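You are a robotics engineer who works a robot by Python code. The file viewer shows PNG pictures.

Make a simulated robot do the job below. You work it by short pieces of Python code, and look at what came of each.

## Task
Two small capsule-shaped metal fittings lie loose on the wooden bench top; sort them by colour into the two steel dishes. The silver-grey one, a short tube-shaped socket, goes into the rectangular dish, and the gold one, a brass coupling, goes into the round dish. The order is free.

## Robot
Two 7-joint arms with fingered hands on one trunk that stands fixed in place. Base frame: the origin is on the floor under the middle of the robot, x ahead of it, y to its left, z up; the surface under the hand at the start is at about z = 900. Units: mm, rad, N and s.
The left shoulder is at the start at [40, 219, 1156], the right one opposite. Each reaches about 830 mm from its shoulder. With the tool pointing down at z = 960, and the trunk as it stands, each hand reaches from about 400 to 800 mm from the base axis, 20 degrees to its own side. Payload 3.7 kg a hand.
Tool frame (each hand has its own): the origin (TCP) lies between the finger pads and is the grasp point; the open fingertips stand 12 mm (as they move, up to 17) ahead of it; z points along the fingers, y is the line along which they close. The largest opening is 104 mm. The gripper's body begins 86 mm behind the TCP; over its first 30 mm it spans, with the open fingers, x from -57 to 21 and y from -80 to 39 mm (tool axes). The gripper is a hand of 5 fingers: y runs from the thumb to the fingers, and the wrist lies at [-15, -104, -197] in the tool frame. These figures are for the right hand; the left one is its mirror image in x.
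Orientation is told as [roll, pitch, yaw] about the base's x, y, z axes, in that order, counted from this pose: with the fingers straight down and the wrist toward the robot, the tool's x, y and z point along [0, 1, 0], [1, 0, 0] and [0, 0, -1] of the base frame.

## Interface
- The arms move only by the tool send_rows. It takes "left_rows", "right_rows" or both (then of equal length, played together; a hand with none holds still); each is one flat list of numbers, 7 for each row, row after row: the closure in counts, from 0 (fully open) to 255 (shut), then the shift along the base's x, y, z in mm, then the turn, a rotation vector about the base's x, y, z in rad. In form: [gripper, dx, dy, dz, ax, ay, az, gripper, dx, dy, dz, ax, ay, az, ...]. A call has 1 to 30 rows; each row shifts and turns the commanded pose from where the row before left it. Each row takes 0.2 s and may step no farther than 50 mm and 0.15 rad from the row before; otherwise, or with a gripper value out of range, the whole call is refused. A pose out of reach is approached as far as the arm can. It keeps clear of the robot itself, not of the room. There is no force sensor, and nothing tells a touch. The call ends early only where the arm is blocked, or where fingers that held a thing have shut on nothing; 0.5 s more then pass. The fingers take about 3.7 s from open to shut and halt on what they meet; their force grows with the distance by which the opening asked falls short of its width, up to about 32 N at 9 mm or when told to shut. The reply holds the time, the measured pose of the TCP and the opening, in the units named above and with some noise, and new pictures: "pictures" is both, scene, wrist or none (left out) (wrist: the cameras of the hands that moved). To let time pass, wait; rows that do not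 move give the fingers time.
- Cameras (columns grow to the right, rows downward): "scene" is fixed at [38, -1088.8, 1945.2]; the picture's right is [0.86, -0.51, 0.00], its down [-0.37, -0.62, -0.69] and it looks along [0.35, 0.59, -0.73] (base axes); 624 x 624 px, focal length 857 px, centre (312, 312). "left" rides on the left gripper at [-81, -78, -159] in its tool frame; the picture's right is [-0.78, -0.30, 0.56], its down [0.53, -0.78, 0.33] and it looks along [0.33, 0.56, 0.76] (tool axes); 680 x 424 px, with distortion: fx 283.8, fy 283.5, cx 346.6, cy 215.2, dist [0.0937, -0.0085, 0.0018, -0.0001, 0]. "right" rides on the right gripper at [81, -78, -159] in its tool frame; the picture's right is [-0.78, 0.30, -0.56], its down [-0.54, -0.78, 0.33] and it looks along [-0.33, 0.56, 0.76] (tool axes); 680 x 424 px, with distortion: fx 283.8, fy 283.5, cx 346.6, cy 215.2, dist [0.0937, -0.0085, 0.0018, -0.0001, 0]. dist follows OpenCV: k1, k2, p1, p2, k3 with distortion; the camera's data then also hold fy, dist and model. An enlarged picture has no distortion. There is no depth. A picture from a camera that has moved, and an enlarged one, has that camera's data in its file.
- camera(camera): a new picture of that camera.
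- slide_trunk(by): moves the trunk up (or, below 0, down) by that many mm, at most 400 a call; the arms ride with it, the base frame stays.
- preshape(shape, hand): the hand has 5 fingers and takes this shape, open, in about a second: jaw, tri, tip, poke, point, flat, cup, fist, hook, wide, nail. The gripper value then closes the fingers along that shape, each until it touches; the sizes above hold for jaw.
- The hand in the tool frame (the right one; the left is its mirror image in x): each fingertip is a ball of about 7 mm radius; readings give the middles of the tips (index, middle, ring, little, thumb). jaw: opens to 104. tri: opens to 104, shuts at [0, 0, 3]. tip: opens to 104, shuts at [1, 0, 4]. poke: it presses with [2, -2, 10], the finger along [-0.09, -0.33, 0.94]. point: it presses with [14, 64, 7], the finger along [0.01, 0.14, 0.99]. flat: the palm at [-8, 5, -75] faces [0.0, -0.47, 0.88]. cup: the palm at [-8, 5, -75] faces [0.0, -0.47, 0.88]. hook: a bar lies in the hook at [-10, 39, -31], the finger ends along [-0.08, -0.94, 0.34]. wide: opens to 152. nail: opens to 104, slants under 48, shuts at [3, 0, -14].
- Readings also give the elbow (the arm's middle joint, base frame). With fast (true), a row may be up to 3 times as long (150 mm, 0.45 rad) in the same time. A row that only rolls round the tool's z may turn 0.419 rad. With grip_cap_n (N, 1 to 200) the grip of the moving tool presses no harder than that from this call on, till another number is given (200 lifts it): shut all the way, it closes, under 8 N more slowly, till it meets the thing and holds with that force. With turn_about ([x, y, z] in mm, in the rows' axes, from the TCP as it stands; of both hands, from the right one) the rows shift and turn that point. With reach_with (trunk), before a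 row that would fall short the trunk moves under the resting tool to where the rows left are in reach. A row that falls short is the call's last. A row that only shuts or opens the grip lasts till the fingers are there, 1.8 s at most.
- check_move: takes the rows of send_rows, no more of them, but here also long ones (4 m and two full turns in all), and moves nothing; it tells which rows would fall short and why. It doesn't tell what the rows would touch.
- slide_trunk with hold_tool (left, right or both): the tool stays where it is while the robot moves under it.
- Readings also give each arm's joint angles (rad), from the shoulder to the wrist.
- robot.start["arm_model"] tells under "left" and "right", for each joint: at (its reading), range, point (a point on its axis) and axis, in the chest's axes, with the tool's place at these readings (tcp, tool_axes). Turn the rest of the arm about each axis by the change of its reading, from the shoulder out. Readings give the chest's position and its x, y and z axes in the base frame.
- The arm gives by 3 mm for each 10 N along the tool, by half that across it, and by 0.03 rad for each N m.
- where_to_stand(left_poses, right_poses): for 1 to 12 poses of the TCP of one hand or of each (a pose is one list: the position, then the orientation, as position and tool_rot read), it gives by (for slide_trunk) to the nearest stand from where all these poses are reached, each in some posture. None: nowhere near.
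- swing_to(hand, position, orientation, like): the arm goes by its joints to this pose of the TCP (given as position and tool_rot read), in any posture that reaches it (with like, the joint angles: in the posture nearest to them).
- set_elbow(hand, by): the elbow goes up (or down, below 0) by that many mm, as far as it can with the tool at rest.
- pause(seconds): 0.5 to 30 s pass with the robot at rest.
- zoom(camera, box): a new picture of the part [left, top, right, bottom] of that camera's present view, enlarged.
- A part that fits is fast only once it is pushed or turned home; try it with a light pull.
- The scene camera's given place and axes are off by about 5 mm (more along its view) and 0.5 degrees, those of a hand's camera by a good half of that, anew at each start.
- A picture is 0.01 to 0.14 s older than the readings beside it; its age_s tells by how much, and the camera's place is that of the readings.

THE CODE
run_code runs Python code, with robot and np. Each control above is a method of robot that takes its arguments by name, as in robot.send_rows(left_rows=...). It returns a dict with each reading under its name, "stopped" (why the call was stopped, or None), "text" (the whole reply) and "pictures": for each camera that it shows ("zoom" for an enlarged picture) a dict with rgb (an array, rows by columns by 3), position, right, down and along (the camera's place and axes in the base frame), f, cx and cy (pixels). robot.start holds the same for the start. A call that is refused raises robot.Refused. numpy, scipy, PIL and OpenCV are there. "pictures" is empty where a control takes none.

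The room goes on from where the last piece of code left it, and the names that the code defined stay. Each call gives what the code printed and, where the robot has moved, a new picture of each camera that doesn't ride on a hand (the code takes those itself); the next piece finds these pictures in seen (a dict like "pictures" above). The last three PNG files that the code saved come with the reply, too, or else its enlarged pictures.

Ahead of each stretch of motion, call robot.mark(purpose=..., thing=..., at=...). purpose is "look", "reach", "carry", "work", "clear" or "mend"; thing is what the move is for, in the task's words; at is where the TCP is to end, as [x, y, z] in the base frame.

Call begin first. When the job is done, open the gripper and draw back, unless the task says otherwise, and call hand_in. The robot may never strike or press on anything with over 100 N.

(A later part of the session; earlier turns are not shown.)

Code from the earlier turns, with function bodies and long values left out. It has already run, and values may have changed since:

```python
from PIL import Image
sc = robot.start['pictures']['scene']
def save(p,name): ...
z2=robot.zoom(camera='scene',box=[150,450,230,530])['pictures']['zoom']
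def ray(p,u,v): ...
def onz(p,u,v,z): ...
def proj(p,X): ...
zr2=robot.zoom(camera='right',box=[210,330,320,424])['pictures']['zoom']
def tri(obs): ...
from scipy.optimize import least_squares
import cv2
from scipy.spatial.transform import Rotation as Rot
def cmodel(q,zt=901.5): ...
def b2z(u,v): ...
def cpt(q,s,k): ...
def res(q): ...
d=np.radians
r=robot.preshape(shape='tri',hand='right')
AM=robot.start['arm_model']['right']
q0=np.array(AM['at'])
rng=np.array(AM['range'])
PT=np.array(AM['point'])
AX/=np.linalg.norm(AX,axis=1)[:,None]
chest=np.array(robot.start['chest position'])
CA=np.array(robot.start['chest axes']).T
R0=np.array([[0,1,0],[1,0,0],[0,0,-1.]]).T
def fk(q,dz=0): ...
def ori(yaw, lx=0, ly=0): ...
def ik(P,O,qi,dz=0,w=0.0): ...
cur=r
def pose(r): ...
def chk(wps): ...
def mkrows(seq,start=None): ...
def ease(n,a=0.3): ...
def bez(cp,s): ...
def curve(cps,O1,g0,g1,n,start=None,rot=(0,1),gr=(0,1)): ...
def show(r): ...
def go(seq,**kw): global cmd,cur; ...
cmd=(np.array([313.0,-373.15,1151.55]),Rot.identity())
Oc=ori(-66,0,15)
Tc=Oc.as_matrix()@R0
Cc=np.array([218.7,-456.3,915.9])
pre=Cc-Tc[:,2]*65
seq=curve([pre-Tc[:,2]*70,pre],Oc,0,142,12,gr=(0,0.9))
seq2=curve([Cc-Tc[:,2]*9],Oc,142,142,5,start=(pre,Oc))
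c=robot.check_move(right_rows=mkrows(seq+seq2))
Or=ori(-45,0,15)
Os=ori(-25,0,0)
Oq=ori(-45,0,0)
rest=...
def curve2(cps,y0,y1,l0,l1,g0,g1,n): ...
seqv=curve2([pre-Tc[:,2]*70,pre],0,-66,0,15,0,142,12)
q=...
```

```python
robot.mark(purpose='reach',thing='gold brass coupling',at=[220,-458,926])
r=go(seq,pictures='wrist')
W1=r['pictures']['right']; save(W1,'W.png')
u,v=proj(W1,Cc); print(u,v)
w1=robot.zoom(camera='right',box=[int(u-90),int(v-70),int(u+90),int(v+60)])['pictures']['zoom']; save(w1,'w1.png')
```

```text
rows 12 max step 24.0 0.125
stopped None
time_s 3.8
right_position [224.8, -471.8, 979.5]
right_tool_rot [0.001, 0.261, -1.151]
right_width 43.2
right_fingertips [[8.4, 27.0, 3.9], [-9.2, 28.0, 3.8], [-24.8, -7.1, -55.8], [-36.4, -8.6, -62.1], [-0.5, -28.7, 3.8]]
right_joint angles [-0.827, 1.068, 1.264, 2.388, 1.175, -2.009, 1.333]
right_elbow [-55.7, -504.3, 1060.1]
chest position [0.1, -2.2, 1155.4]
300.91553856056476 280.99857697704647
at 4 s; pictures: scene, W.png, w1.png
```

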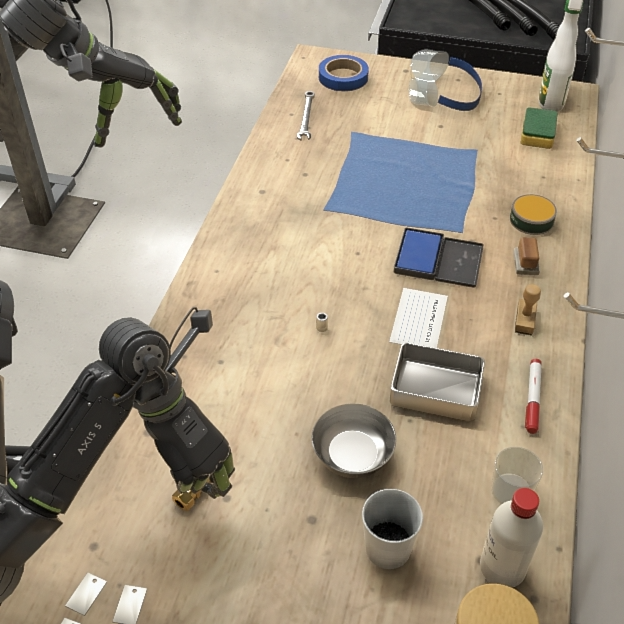

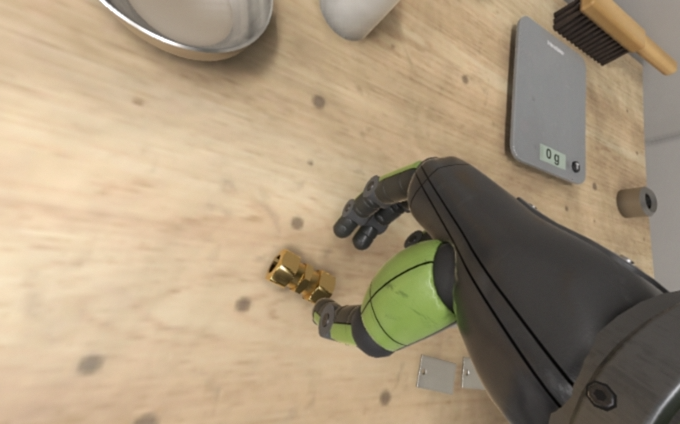

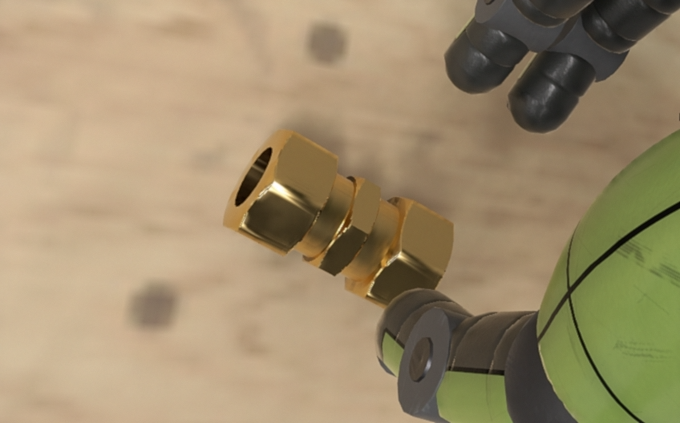

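```python
print('spotA',tri([(zr2,183,265),(w1,154,306)]),tri([(z2,280,140),(w1,154,306)]))
print('spotB',tri([(z2,598,377),(w1,326,43)]))
print('hole',tri([(zr2,344,261),(w1,254,177)]))
qc=np.array([218.71,-456.29,915.91,d(24.1),15.31,49.88,d(-30.3),23.46])
def overlay(p,q,name):
    im=np.ascontiguousarray(np.asarray(p['rgb']).astype(np.uint8)); im=cv2.resize(im,None,fx=2,fy=2,interpolation=cv2.INTER_CUBIC)
    for s in(-2,-1,1,2):
        pts=np.array([proj(p,cpt(q,s,k)) for k in range(6)])*2
        cv2.polylines(im,[pts.astype(np.int32)],True,(255,0,0),1)
    c=proj(p,cpt(q,2,None))*2; cv2.circle(im,tuple(map(int,c)),3,(0,255,255),-1)
    P,O=pose(cur); T=O.as_matrix()@R0
    for t in cur['right_fingertips']:
        X=P+T@np.array(t); c=proj(p,X)*2; cv2.circle(im,tuple(map(int,c)),int(2*7*p['f']/((X-p['position'])@p['along'])),(0,255,255),1)
    Image.fromarray(im).save(name)
overlay(w1,qc,'ov.png'); print(cpt(qc,2,None))
```

```text
spotA (array([ 229.47, -412.27,  895.64]), [0.3, 0.3]) (array([ 230.16, -411.32,  903.01]), [1.3, 1.3])
spotB (array([ 258.25, -485.42,  903.6 ]), [1.5, 1.5])
hole (array([ 242.8 , -448.46,  908.86]), [0.1, 0.1])
[ 242.39 -445.7   915.91]
at 4 s; pictures: ov.png
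```

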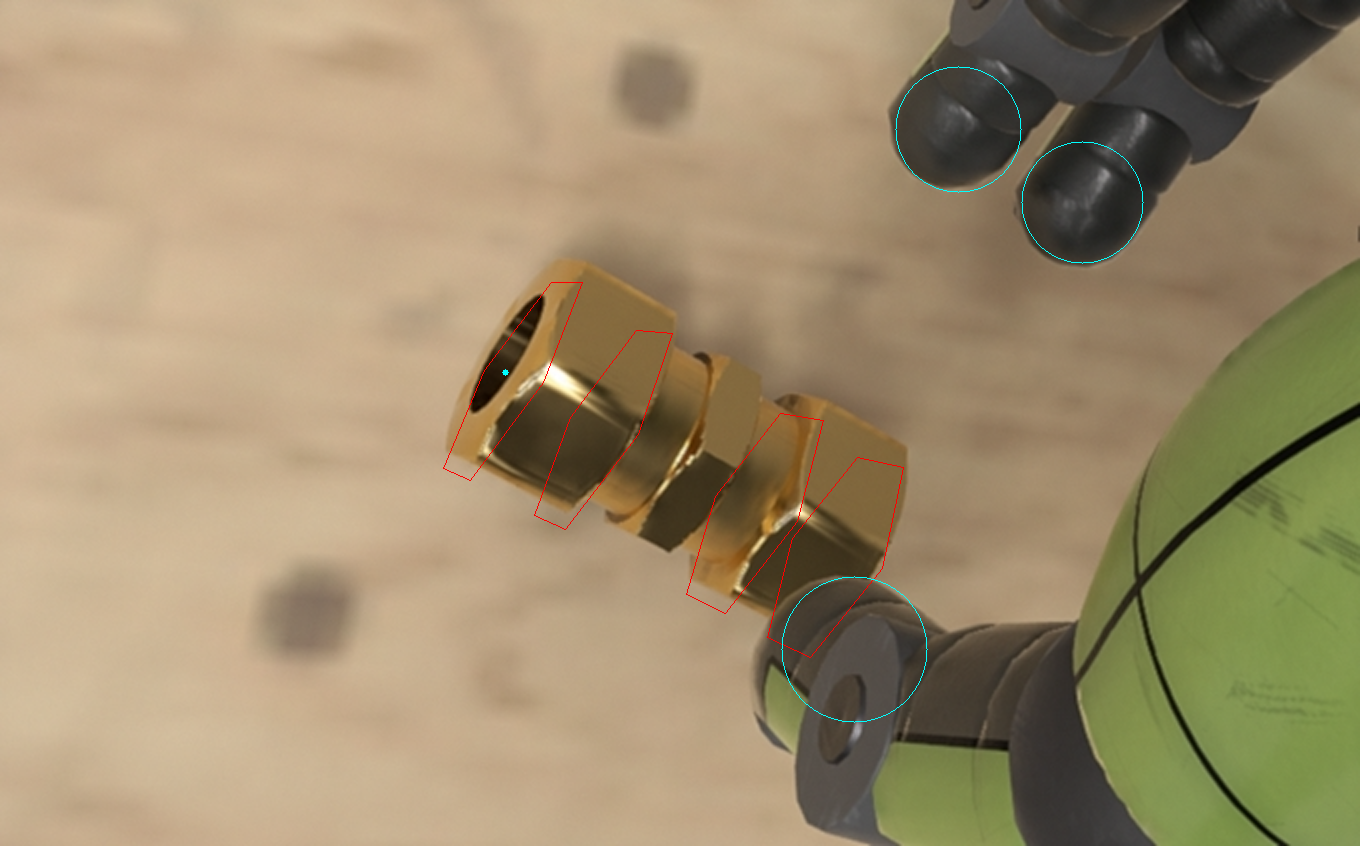

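```python
h=onz(w1,254,177,914.8); dC=h-cpt(qc,2,None); print(dC)
Cc2=Cc+dC; qc[:3]=Cc2
G=Cc2-Tc[:,2]*(3.8+2.2)+Tc[:,1]*0.5; print(Cc2,G)
robot.mark(purpose='reach',thing='gold brass coupling',at=[float(x) for x in G])
s=curve([G],Oc,142,142,6)
print(robot.check_move(right_rows=mkrows(s))['text'])
r=go(s,pictures='wrist')
W2=r['pictures']['right']
u,v=proj(W2,Cc2)
w2=robot.zoom(camera='right',box=[int(u-100),int(v-75),int(u+100),int(v+65)])['pictures']['zoom']; overlay(w2,qc,'ov.png')
zz=robot.zoom(camera='scene',box=[135,430,255,550])['pictures']['zoom']; save(zz,'zz.png')
```

```text
[ 1.49 -1.7  -1.11]
[ 220.19 -458.    914.79] [ 221.02 -459.86  920.46]
rows 6 max step 12.5 0.0
every row is in reach
right fingertips at the last pose, as now bent (base frame): [[239.0, -479.0, 912.0], [223.0, -487.0, 911.0], [201.0, -477.0, 978.0], [191.0, -482.0, 984.0], [209.0, -433.0, 927.0]]
rows 6 max step 12.5 0.0
stopped None
time_s 6.3
right_position [220.6, -456.6, 923.2]
right_tool_rot [0.001, 0.261, -1.149]
right_width 46.1
right_fingertips [[9.4, 29.7, 4.2], [-9.6, 30.9, 4.3], [-24.1, -6.8, -55.0], [-35.3, -8.6, -60.6], [1.3, -31.4, 3.2]]
right_joint angles [-0.902, 0.981, 1.096, 2.45, 1.018, -1.855, 1.377]
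right_elbow [-81.4, -489.5, 1046.1]
chest position [0.1, -2.3, 1155.0]
at 6 s; pictures: scene, ov.png, zz.png
```

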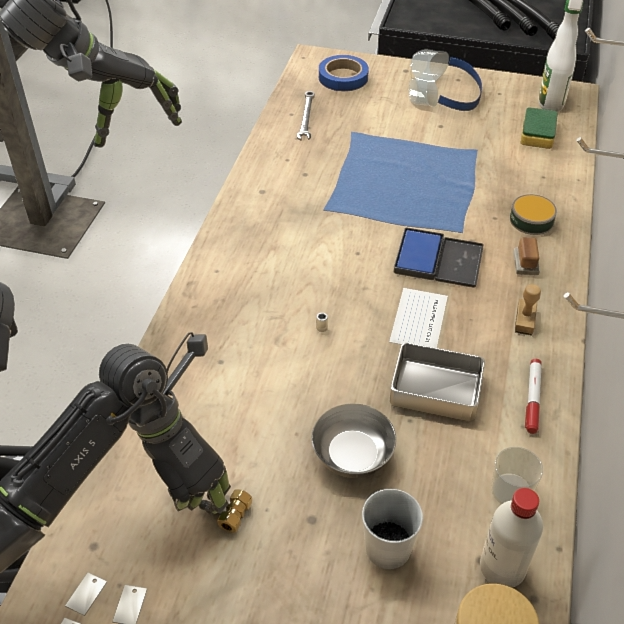

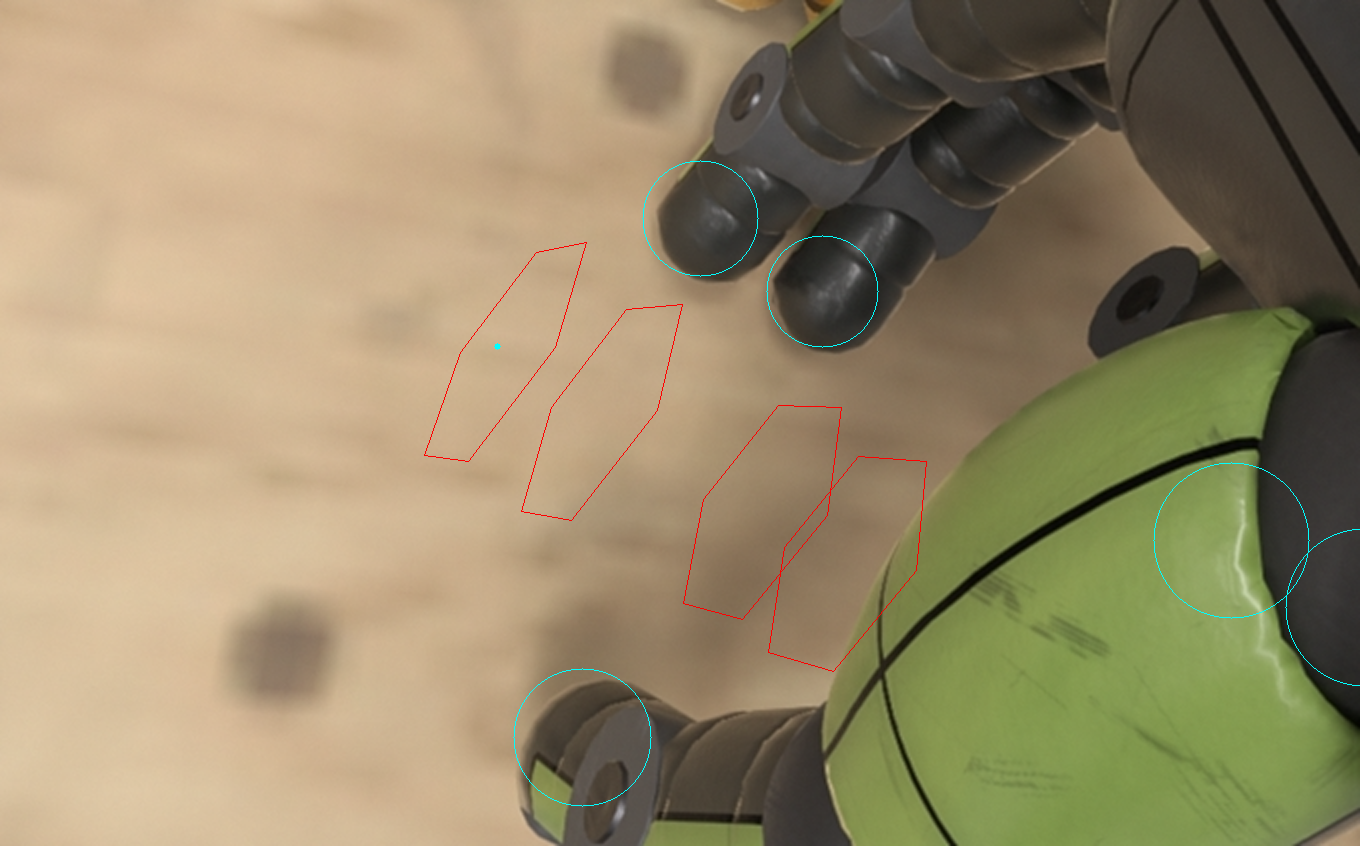

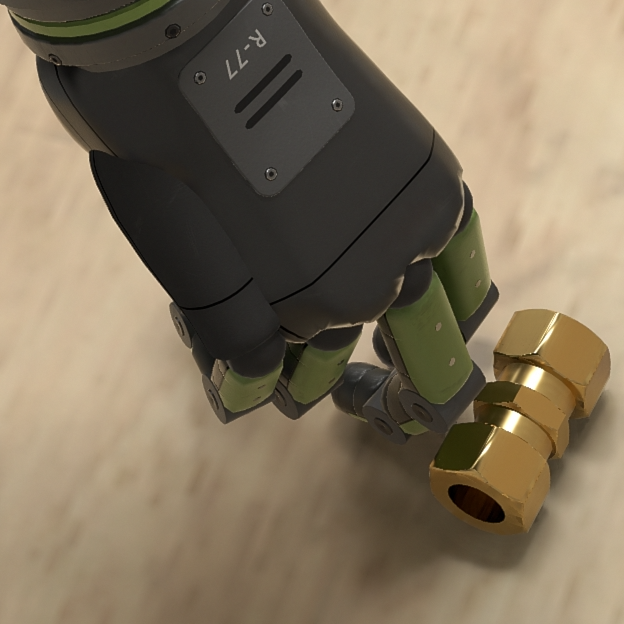

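```python
print(r['text'])
c=robot.camera(camera='right'); print(c['text']); W3=c['pictures']['right']; save(W3,'W.png')
S3=robot.camera(camera='scene')['pictures']['scene']; save(S3,'S.png')
save(W2,'W2.png')
print(onz(zz,520,420,915))
```

```text
time_s: 6.3
left_position: [357.4, -47.8, 1212.1]
left_tool_rot: [0.004, -0.001, 0.0]
left_width: 103.4
left_shape: jaw
left_fingertips: [[-6.2, 58.3, 3.2], [11.2, 59.5, 4.7], [27.9, 60.1, -0.1], [43.5, 57.2, -19.0], [0.1, -58.7, 1.9]]
left_joint angles: [2.405, 0.199, -1.529, 1.785, 1.768, -1.607, 1.593]
left_elbow: [252.0, 264.1, 1391.4]
right_position: [220.6, -456.6, 923.2]
right_tool_rot: [0.001, 0.261, -1.149]
right_width: 46.1
right_shape: tri
right_fingertips: [[9.4, 29.7, 4.2], [-9.6, 30.9, 4.3], [-24.1, -6.8, -55.0], [-35.3, -8.6, -60.6], [1.3, -31.4, 3.2]]
right_joint angles: [-0.902, 0.981, 1.096, 2.45, 1.018, -1.855, 1.377]
right_elbow: [-81.4, -489.5, 1046.1]
right joints allow a turn about the tool's z of: [0.524, -3.665]
trunk travel left (down, up): [-393.0, 78.0]
chest position: [0.1, -2.3, 1155.0]
chest axes: [[1.0, 0.0, -0.0001], [0.0, 1.0, 0.0022], [0.0001, -0.0022, 1.0]]
taken
[ 255.55 -514.6   915.  ]
at 6 s; pictures: W.png, S.png, W2.png
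```

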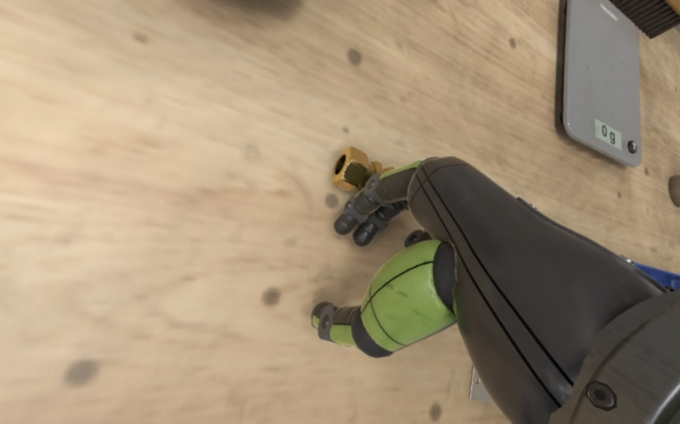

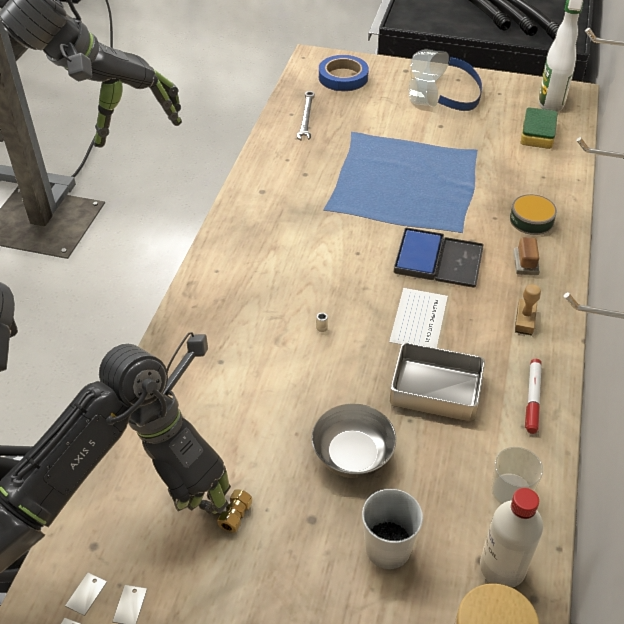

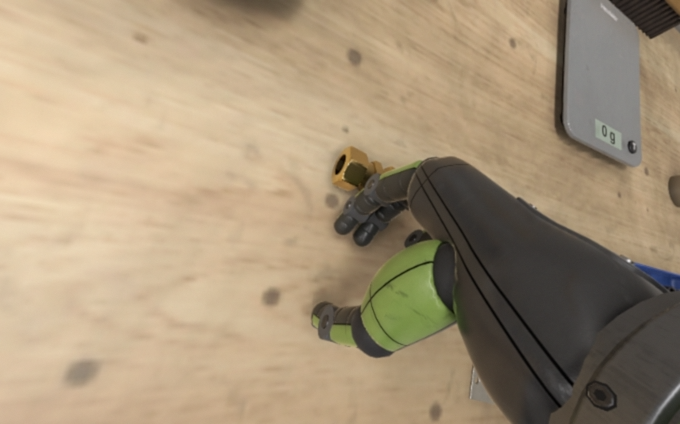

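```python
print(W1['position'],W2['position'],W3['position'], 'expected',W1['position']+G-pre)
z5=robot.zoom(camera='scene',box=[205,480,265,540])['pictures']['zoom']; save(z5,'z5.png')
w5=robot.zoom(camera='right',box=[305,135,415,205])['pictures']['zoom']; save(w5,'w5.png')
print(fk(np.array(cur['right_joint angles']))[0], fk(np.array([-0.827, 1.068, 1.264, 2.388, 1.175, -2.009, 1.333]))[0])
print('spotA',tri([(w1,154,306),(w2,141,325)]),tri([(z2,280,140),(w2,141,325)]),tri([(zr2,183,265),(w2,141,325)]))
print('spotB',tri([(w1,326,43),(w2,323,36)]),tri([(z2,598,377),(w2,323,36)]))
L=robot.camera(camera='left')['pictures']['left']; save(L,'L.png')
```

```text
[ 285.  -406.7 1153.8] [ 278.8 -392.  1097.3] [ 278.8 -392.  1097.3] expected [ 280.47 -394.89 1095.57]
[ 220.6  -454.64  924.47] [ 225.11 -468.73  980.71]
spotA (array([ 232.5 , -411.45,  911.99]), [0.8, 0.8]) (array([ 229.34, -411.68,  904.25]), [0.5, 0.5]) (array([ 228.93, -411.98,  899.04]), [0.6, 0.6])
spotB (array([ 258.91, -485.19,  905.8 ]), [0.9, 0.9]) (array([ 257.26, -485.64,  904.51]), [0.6, 0.6])
at 6 s; pictures: z5.png, w5.png, L.png
```

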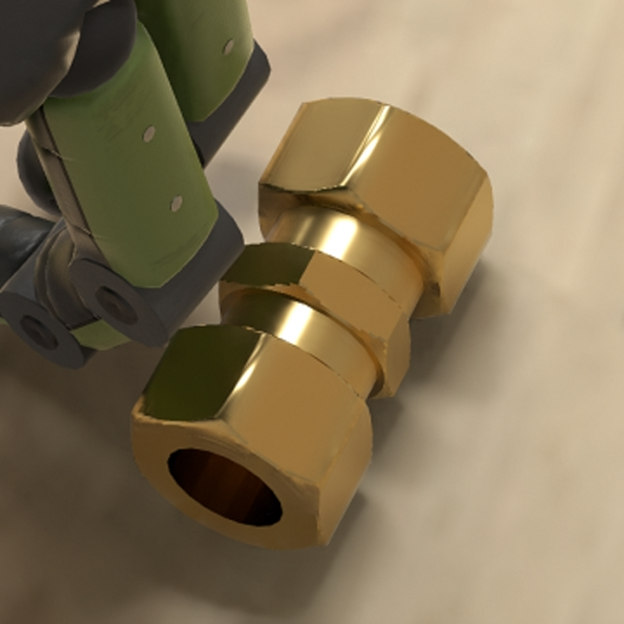

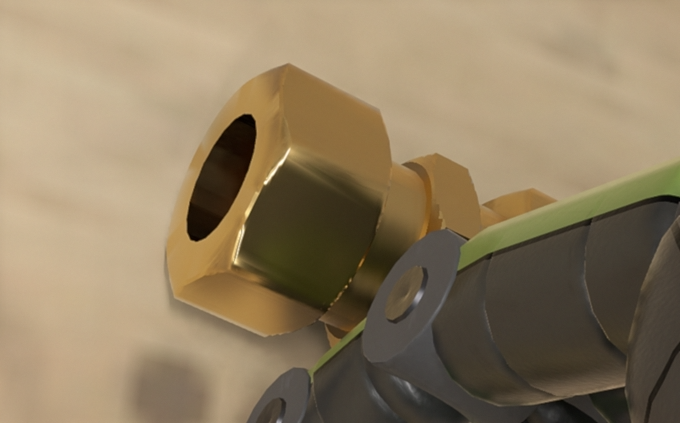

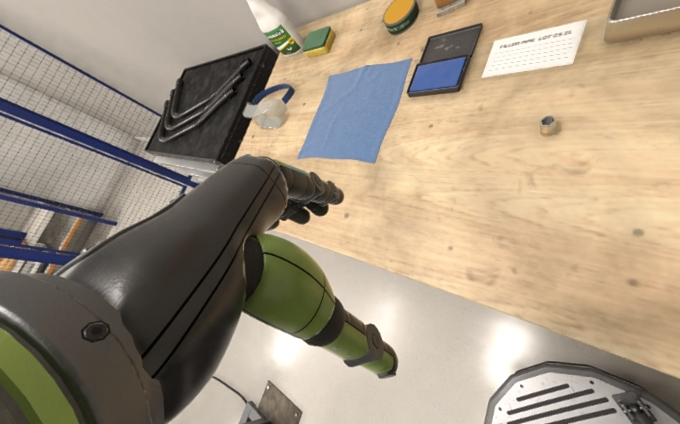

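```python
obs5=[(-2,1,(137,414)),(-2,2,(221,419)),(-2,3,(318,487)),(-2,4,(327,544)),(-1,1,(182,327)),(-1,2,(264,335)),(-1,3,(364,402)),
      (1,1,(260,181)),(1,2,(346,187)),(1,3,(443,254)),(1,4,(449,315)),(2,1,(303,103)),(2,2,(387,105)),(2,3,(487,174)),(-2,None,(225,487))]
def res5(x):
    q=np.r_[x[:4],15.31,49.88,x[4],23.46]
    r=[proj(z5,cpt(q,s,k))-np.array(uv) for s,k,uv in obs5]
    r.append(3*(proj(w5,cpt(q,2,None))-np.array([221,177])))
    return np.concatenate(r)
f=least_squares(res5,[255,-514,916,0.6,-0.5]); x=f.x; qc=np.r_[x[:4],15.31,49.88,x[4],23.46]; print(x,np.degrees(x[3:]),np.abs(f.fun).max())
print(onz(w5,221,177,x[2])-cpt(qc,2,None))
overlay(w5,qc,'ov.png')
Cn=x[:3].copy(); yc=np.degrees(x[3])-90
for ly in (0,4,8,12):
    O=ori(yc,0,ly)
    print(ly,chk([([220,-456,965],Oc),(Cn+[0,0,50],O),(Cn+[0,0,3],O),(Cn+[0,0,60],O),([449,-510,985],ori(-45,0,ly))]))
    q=np.array(cur['right_joint angles'])
    for P in (Cn+[0,0,50],Cn+[0,0,3]):
        q,e=ik(P,O,q); print('   ',q,round(e,1),fk(q)[2][3])
```

```text
[ 255.77 -516.57  917.07    0.62   -0.56] [ 35.7  -32.28] 9.741085754371113
[ 0.4  -0.08  0.  ]
0 every row is in reach
    [-0.92  0.98  1.23  2.38  0.88 -1.69  1.05] 0.0 [ -83.75 -492.26 1052.39]
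    [-0.95  0.92  1.07  2.37  0.74 -1.55  1.09] 0.0 [ -98.73 -481.8  1044.57]
4 every row is in reach
    [-0.9   1.01  1.23  2.33  0.95 -1.72  1.04] 0.0 [ -75.05 -497.06 1055.19]
    [-0.93  0.95  1.08  2.33  0.83 -1.59  1.06] 0.0 [ -90.19 -487.09 1046.89]
8 every row is in reach
    [-0.88  1.04  1.23  2.28  1.02 -1.76  1.02] 0.0 [ -66.6  -501.53 1058.37]
    [-0.91  0.98  1.09  2.27  0.91 -1.62  1.04] 0.0 [ -81.64 -492.14 1049.61]
12 every row is in reach
    [-0.86  1.07  1.23  2.22  1.08 -1.79  1.01] 0.0 [ -58.39 -505.67 1061.91]
    [-0.89  1.01  1.09  2.22  0.98 -1.65  1.02] 0.0 [ -73.16 -496.94 1052.74]
at 6 s; pictures: scene, ov.png
```

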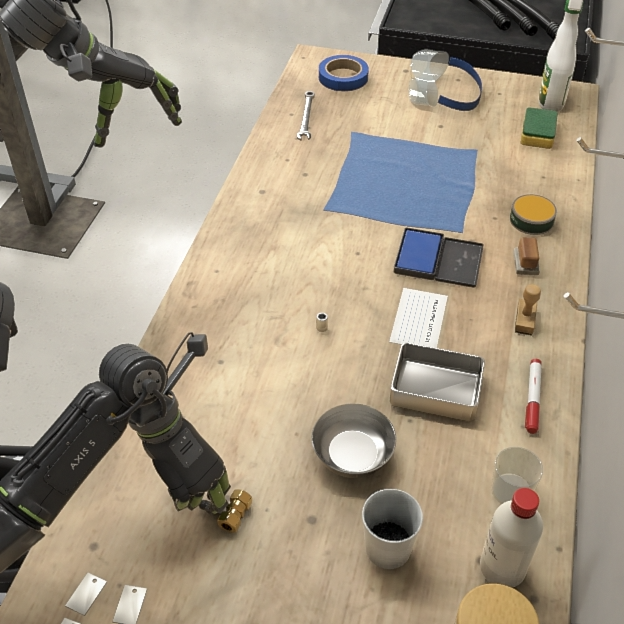

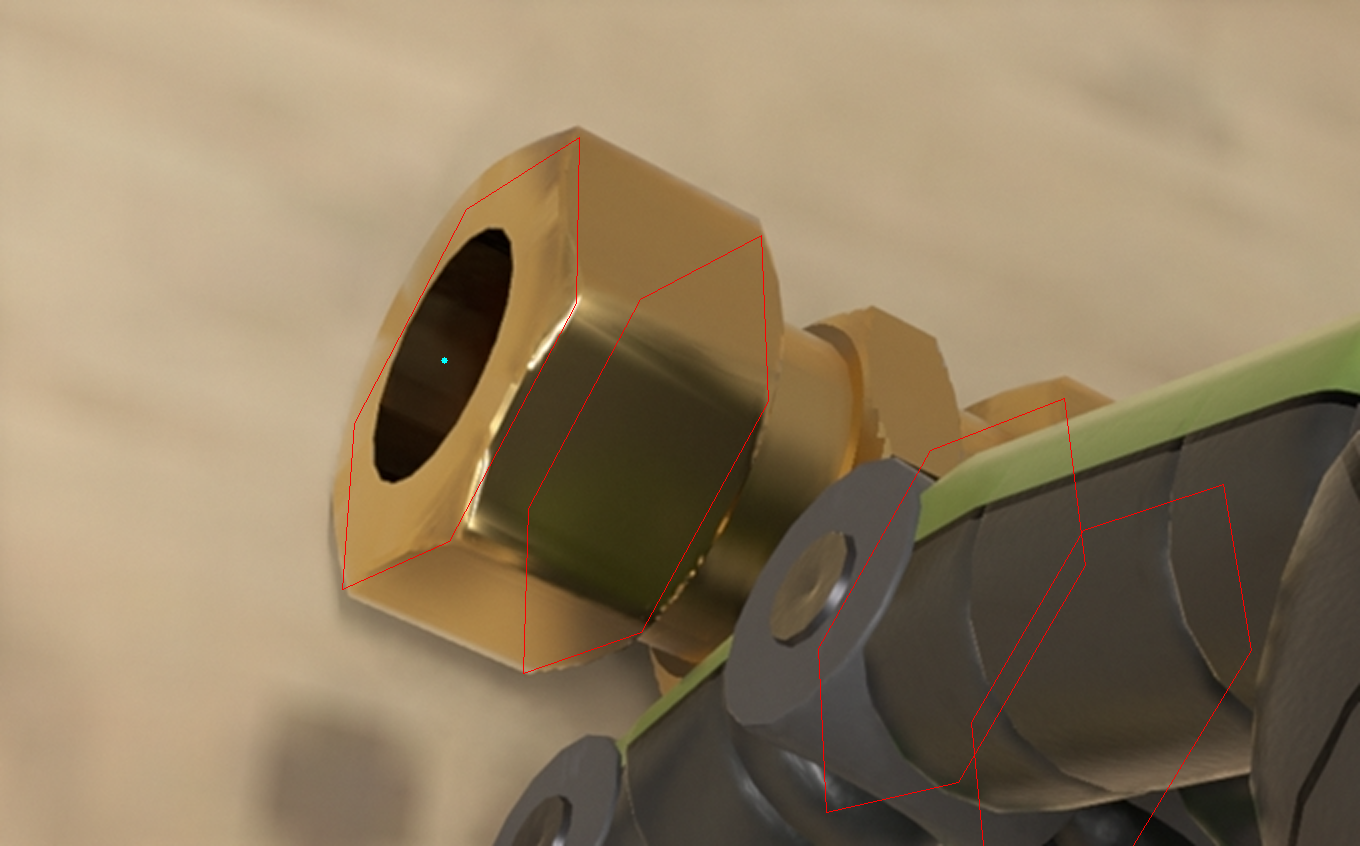

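```python
Cn=np.array([256.1,-516.8,917.2]); On=ori(-53.5,0,0); Tn=On.as_matrix()@R0
s=curve([[220,-457,975],[240,-492,990],Cn+[0,0,45]],On,142,105,9,rot=(0.15,0.95),gr=(0.25,0.9))
ax=Tn[:,0]
for P,O,g in s:
    T=O.as_matrix()@R0; hw=104*(1-g/255)/2+7.5
    cl=[]
    for t in ([0,hw,4],[0,-hw,4]):
        X=P+T@np.array(t)-Cn; cl.append(np.linalg.norm(X-ax*(X@ax))-7-15.5)
    print(P,round(g),np.array(cl))
ck=robot.check_move(right_rows=mkrows(s))['text']; print(ck)
if ck.startswith('every'):
    robot.mark(purpose='mend',thing='gold brass coupling',at=[256.1,-516.8,919])
    r=go(s,pictures='wrist'); W=r['pictures']['right']; u,v=proj(W,Cn)
    w6=robot.zoom(camera='right',box=[int(u-100),int(v-85),int(u+110),int(v+85)])['pictures']['zoom']; overlay(w6,qc,'ov.png')
```

```text
[ 220.98 -459.71  924.86] 142 [16.71 74.8 ]
[ 221.38 -460.18  936.61] 142 [16.62 76.3 ]
[ 223.27 -463.19  951.41] 137 [18.18 78.31]
[ 227.26 -469.81  964.6 ] 131 [22.14 77.89]
[ 233.6  -480.39  973.53] 125 [26.57 72.89]
[ 241.39 -493.28  975.73] 118 [29.79 62.78]
[ 249.04 -505.69  971.5 ] 112 [31.9 49.2]
[ 254.3  -514.01  965.1 ] 106 [33.43 37.75]
[ 256.1 -516.8  962.2] 105 [33.46 33.46]
rows 9 max step 15.3 0.06
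every row is in reach
right fingertips at the last pose, as now bent (base frame): [[281.0, -535.0, 960.0], [267.0, -547.0, 960.0], [232.0, -526.0, 1019.0], [222.0, -531.0, 1025.0], [238.0, -491.0, 961.0]]
rows 9 max step 15.3 0.06
stopped None
time_s 9.2
right_position [255.8, -516.4, 963.5]
right_tool_rot [0.001, 0.001, -0.934]
right_width 60.8
right_fingertips [[9.2, 37.2, 4.3], [-9.6, 38.0, 3.9], [-24.1, -6.8, -55.0], [-35.3, -8.6, -60.6], [-0.7, -38.1, 2.5]]
right_joint angles [-0.901, 0.967, 1.208, 2.393, 0.867, -1.684, 1.038]
right_elbow [-88.3, -491.3, 1047.9]
chest position [0.6, -1.5, 1155.2]
at 9 s; pictures: scene, ov.png
```

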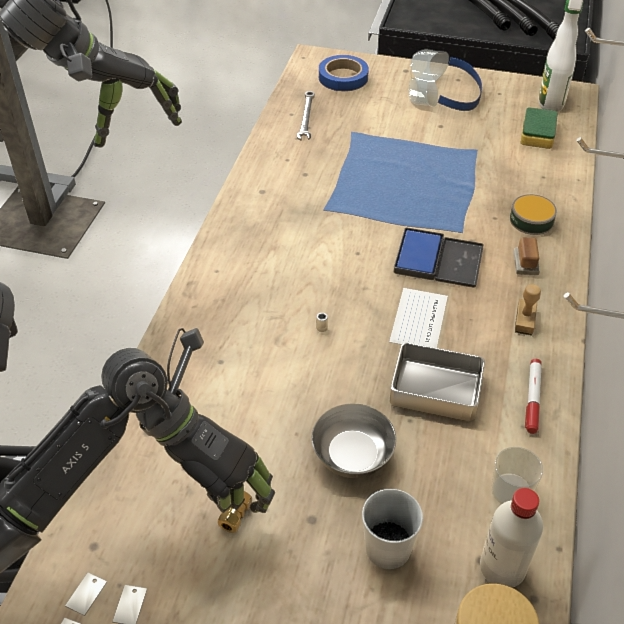

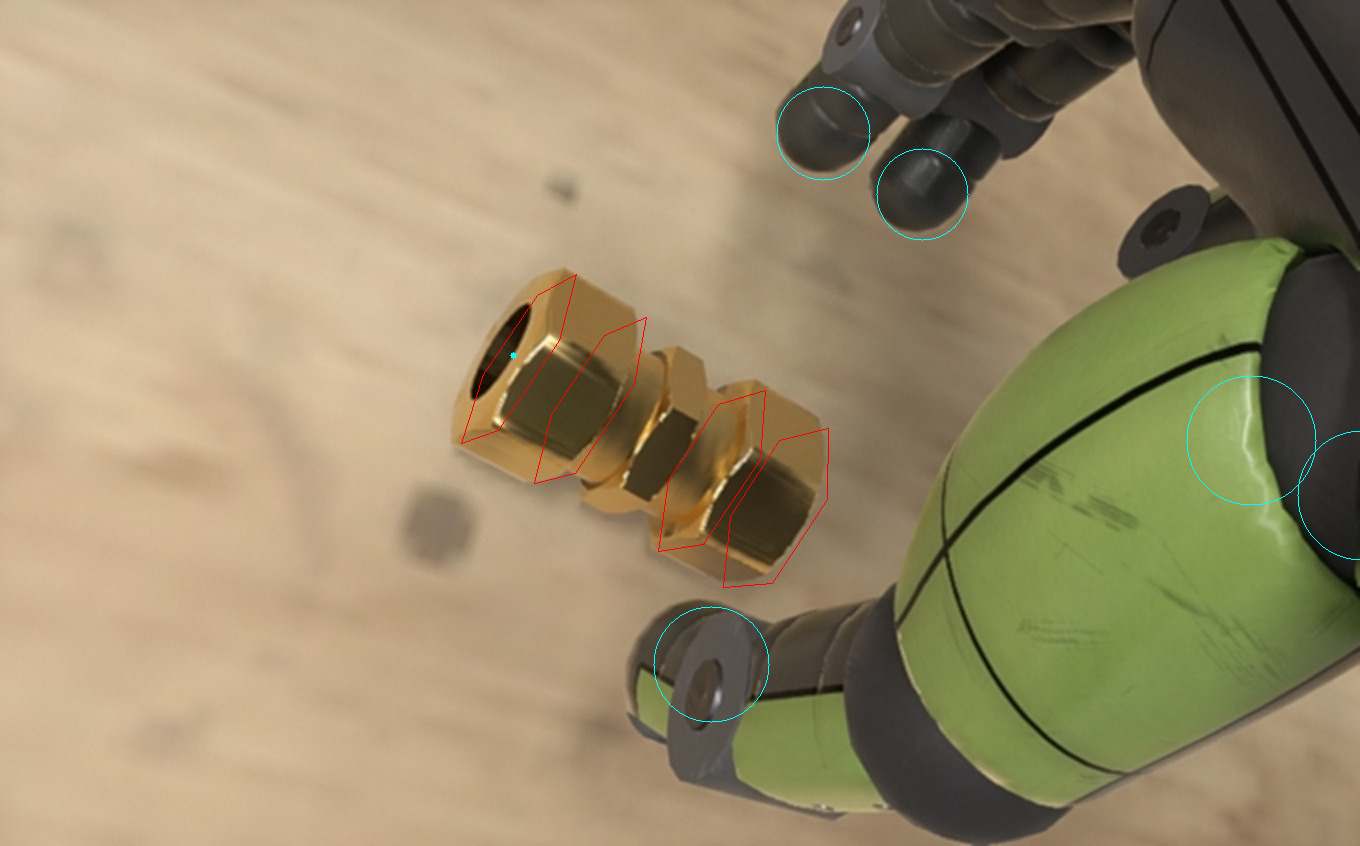

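```python
dC=onz(w6,250.5,176,917.1)-cpt(qc,2,None); print(dC)
Cn=qc[:3]+dC*0.8; qc[:3]=Cn
G=np.array([Cn[0],Cn[1],919.0])
s=curve([G],On,105,105,6)
robot.mark(purpose='reach',thing='gold brass coupling',at=[float(x) for x in G])
r=go(s,pictures='wrist'); W=r['pictures']['right']; u,v=proj(W,Cn)
w7=robot.zoom(camera='right',box=[int(u-100),int(v-85),int(u+110),int(v+85)])['pictures']['zoom']; overlay(w7,qc,'ov.png')
```

```text
[1.29 1.6  0.03]
rows 6 max step 9.0 0.0
stopped None
time_s 10.8
right_position [255.9, -514.3, 921.2]
right_tool_rot [0.001, -0.001, -0.934]
right_width 60.8
right_fingertips [[9.2, 37.2, 4.3], [-9.6, 38.0, 3.9], [-24.1, -6.8, -55.0], [-35.3, -8.6, -60.6], [-0.7, -38.1, 2.5]]
right_joint angles [-0.859, 0.892, 1.031, 2.389, 0.724, -1.6, 1.037]
right_elbow [-92.1, -476.6, 1027.7]
chest position [0.6, -1.5, 1155.3]
at 11 s; pictures: scene, ov.png
```

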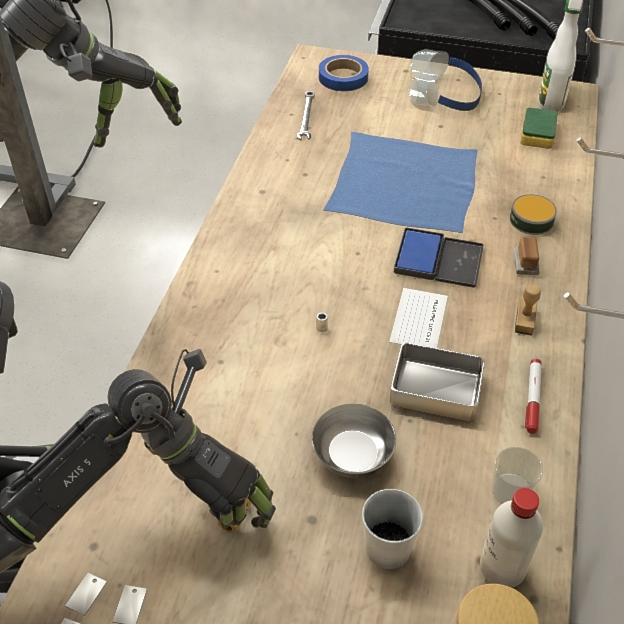

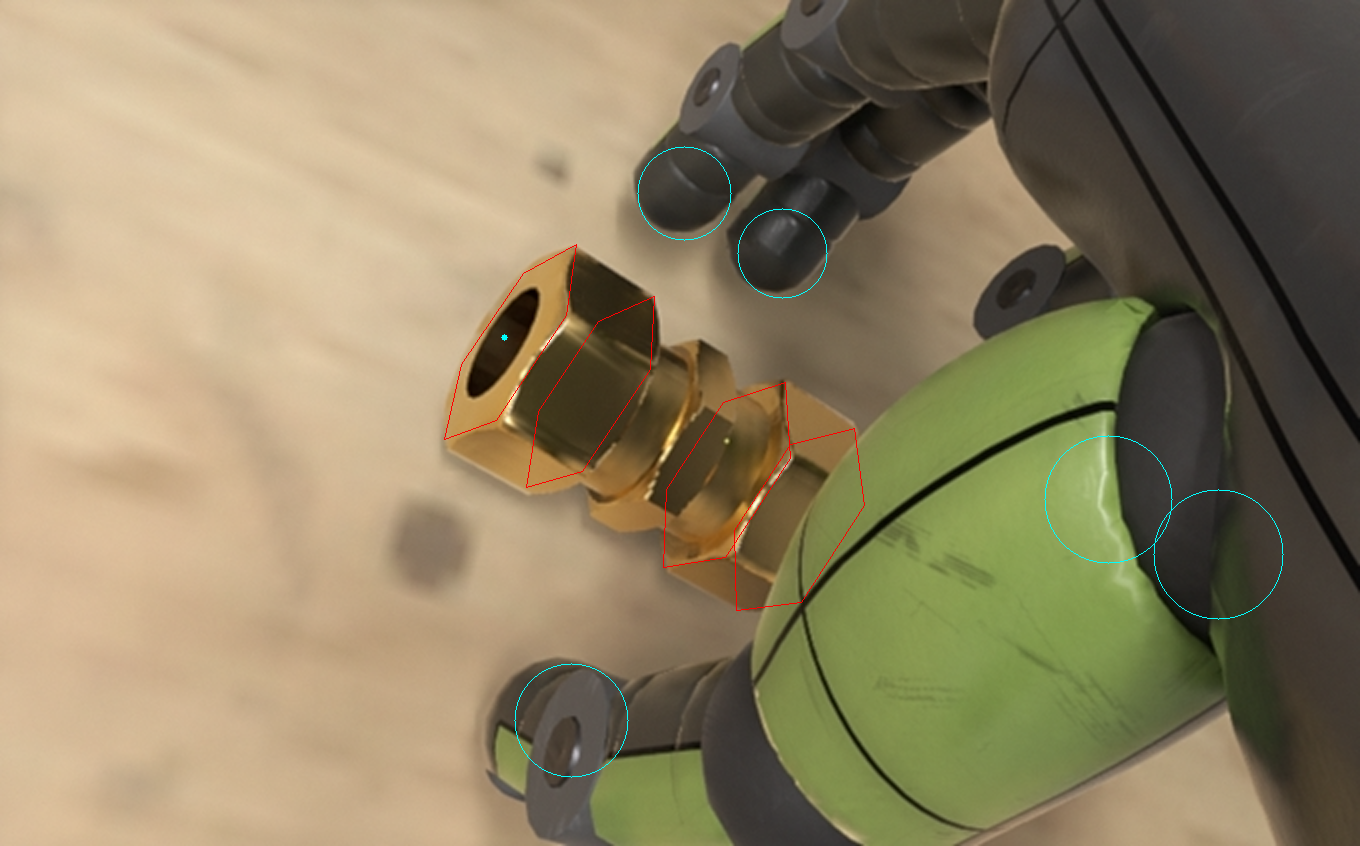

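```python
G2=G+[0,0,-2]
r=go([(G2,On,130),(G2,On,255)],grip_cap_n=15,pictures='wrist'); W=r['pictures']['right']; u,v=proj(W,Cn)
w7=robot.zoom(camera='right',box=[int(u-100),int(v-85),int(u+110),int(v+85)])['pictures']['zoom']; overlay(w7,qc,'ov.png')
```

```text
rows 2 max step 2.0 0.0
stopped None
time_s 13.3
right_position [256.8, -514.2, 919.5]
right_tool_rot [0.001, -0.001, -0.934]
right_width 20.1
right_fingertips [[8.2, 18.0, 4.1], [-9.1, 14.0, 3.6], [-25.2, -6.6, -60.0], [-36.4, -7.5, -66.3], [-0.5, -18.6, 2.5]]
right_joint angles [-0.838, 0.881, 1.019, 2.386, 0.716, -1.607, 1.023]
right_elbow [-92.0, -473.9, 1023.0]
chest position [0.6, -1.3, 1154.9]
at 13 s; pictures: scene, ov.png
```

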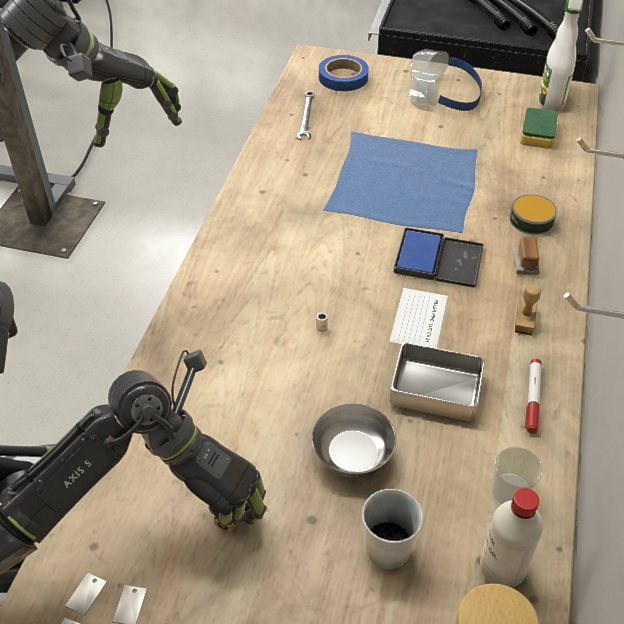

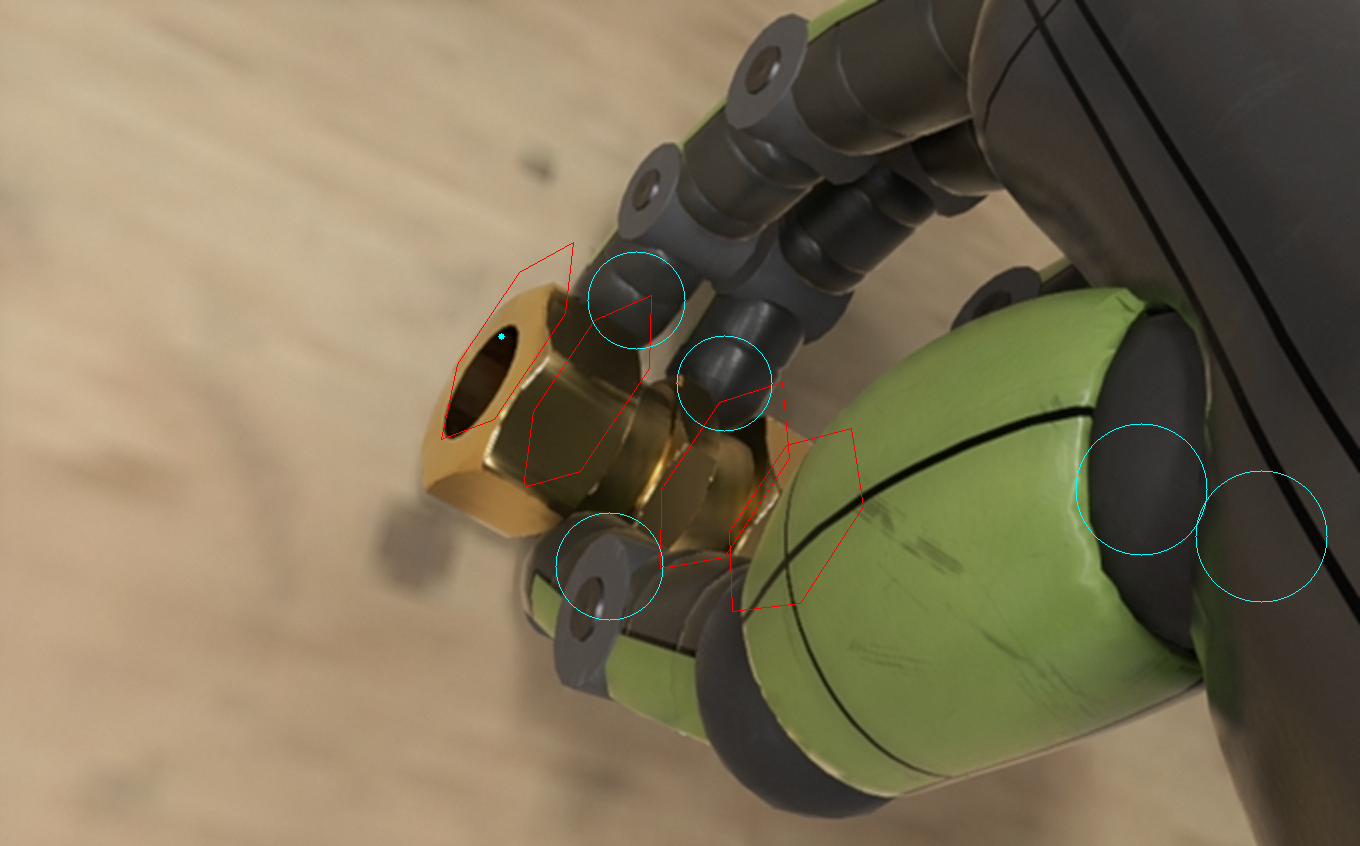

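```python
Or=ori(-40,0,0); D=np.array([449.,-510,0])
s=curve([G2+[0,0,95],[400,-510,1020],[449,-510,972]],Or,255,255,13,rot=(0.15,0.95))
for P,O,g in s: print(P)
ck=robot.check_move(right_rows=mkrows(s+[([449,-510,923],Or,255)]))['text']; print(ck)
if ck.startswith('every'):
    robot.mark(purpose='carry',thing='gold brass coupling',at=[449,-510,923])
    r=go(s,pictures='wrist'); W=r['pictures']['right']; save(W,'W.png')
    w8=robot.zoom(camera='right',box=[190,150,450,390])['pictures']['zoom']
    im=cv2.resize(np.ascontiguousarray(w8['rgb']),None,fx=2,fy=2,interpolation=cv2.INTER_CUBIC)
    for rad,z in ((59.3,941),(35,906)):
        pts=np.array([proj(w8,[449+rad*np.cos(a),-510+rad*np.sin(a),z]) for a in np.linspace(0,2*np.pi,60)])*2
        cv2.polylines(im,[pts.astype(np.int32)],True,(255,0,0),1)
    Image.fromarray(im).save('ov.png')
```

```text
[ 256.92 -515.29  921.79]
[ 258.73 -515.22  935.27]
[ 265.78 -514.96  954.19]
[ 280.28 -514.45  972.75]
[ 299.86 -513.78  986.43]
[ 322.11 -513.04  995.21]
[ 345.61 -512.3   999.78]
[ 369.53 -511.59 1000.66]
[ 393.32 -510.95  998.03]
[ 416.12 -510.42  991.81]
[ 434.39 -510.11  983.14]
[ 445.46 -510.01  975.23]
[ 449. -510.  972.]
rows 14 max step 49.0 0.029
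every row is in reach
right fingertips at the last pose, as now bent (base frame): [[467.0, -515.0, 921.0], [454.0, -526.0, 922.0], [427.0, -524.0, 985.0], [419.0, -532.0, 991.0], [434.0, -498.0, 922.0]]
rows 13 max step 23.9 0.029
stopped None
time_s 16.9
right_position [449.6, -510.6, 974.0]
right_tool_rot [-0.001, -0.005, -0.697]
right_width 17.8
right_fingertips [[8.3, 16.0, 4.0], [-7.7, 13.9, 3.1], [-25.4, -4.1, -64.8], [-37.0, -5.6, -70.1], [0.1, -18.0, 2.8]]
right_joint angles [-0.737, 1.651, 0.747, 1.874, 1.042, -1.262, 1.152]
right_elbow [78.4, -535.2, 1175.3]
chest position [1.4, -1.7, 1155.6]
at 17 s; pictures: scene, W.png, ov.png
```

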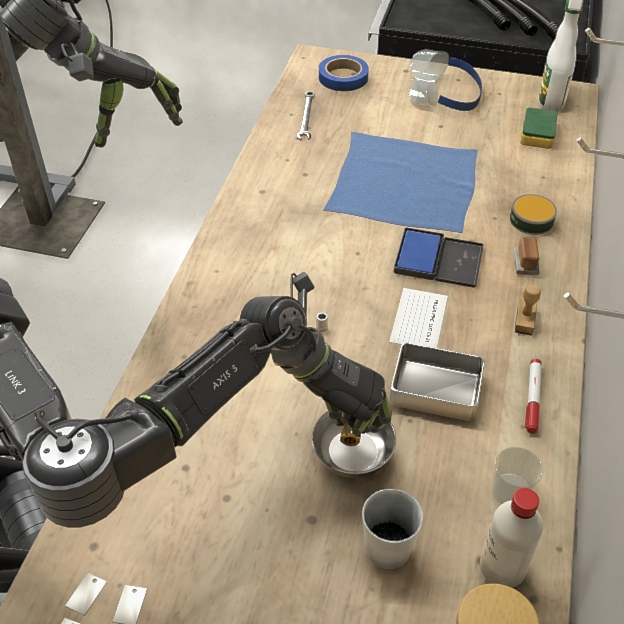

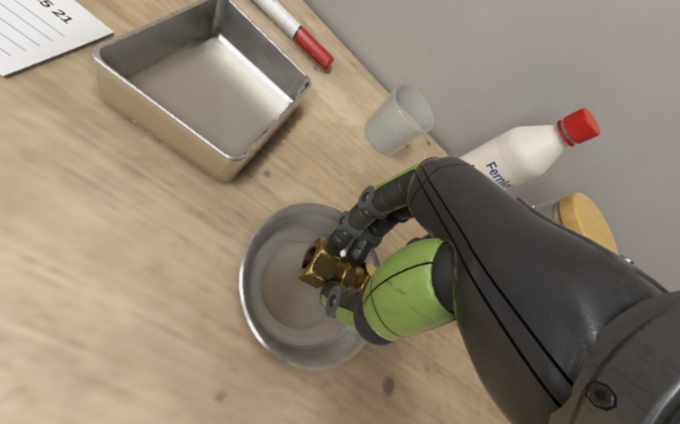

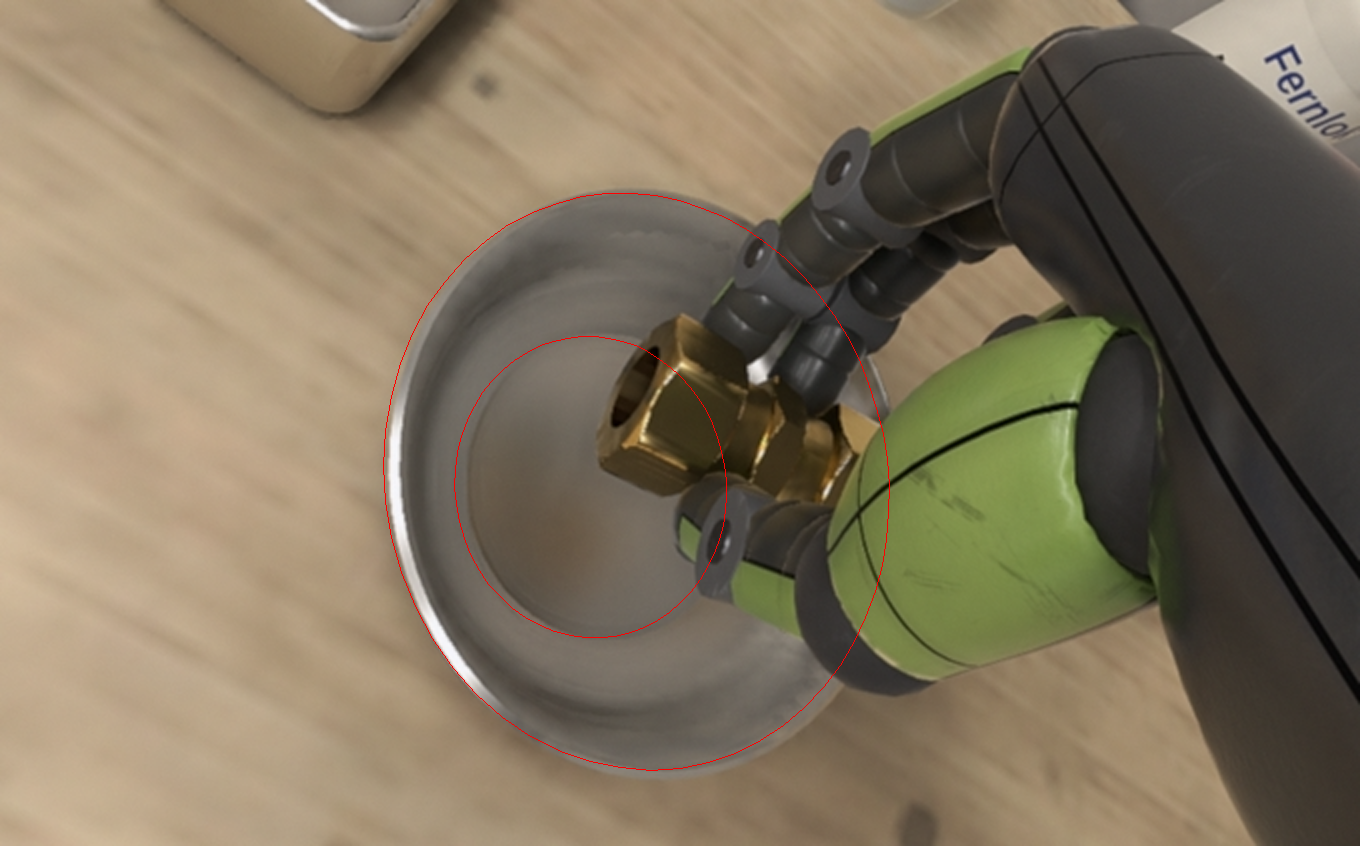

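```python
Wq=W
w9=robot.zoom(camera='right',box=[70,0,330,195])['pictures']['zoom']; save(w9,'w9.png')
Pd=np.array([449.,-510.5,921.5])
s=curve([Pd],Or,255,255,7)
r=go(s,pictures='wrist'); save(r['pictures']['right'],'W.png')
if not r['stopped'] and np.linalg.norm(np.array(r['right_position'])-Pd)<5:
    robot.mark(purpose='clear',thing='gold brass coupling',at=[449,-510.5,921.5])
    r=go([(Pd,Or,155)],pictures='wrist')
    w8=robot.zoom(camera='right',box=[200,140,460,390])['pictures']['zoom']; save(w8,'w8.png')
```

```text
rows 7 max step 9.1 0.0
stopped None
time_s 18.9
right_position [447.9, -509.6, 926.3]
right_tool_rot [0.0, -0.005, -0.696]
right_width 17.7
right_fingertips [[8.3, 16.0, 4.0], [-7.7, 13.9, 3.1], [-25.4, -4.1, -64.8], [-37.0, -5.6, -70.1], [0.1, -18.0, 2.8]]
right_joint angles [-0.812, 1.662, 0.663, 1.868, 0.965, -1.133, 1.244]
right_elbow [80.4, -535.1, 1172.4]
chest position [0.2, -2.8, 1155.1]
at 19 s; pictures: scene, w9.png, W.png
```

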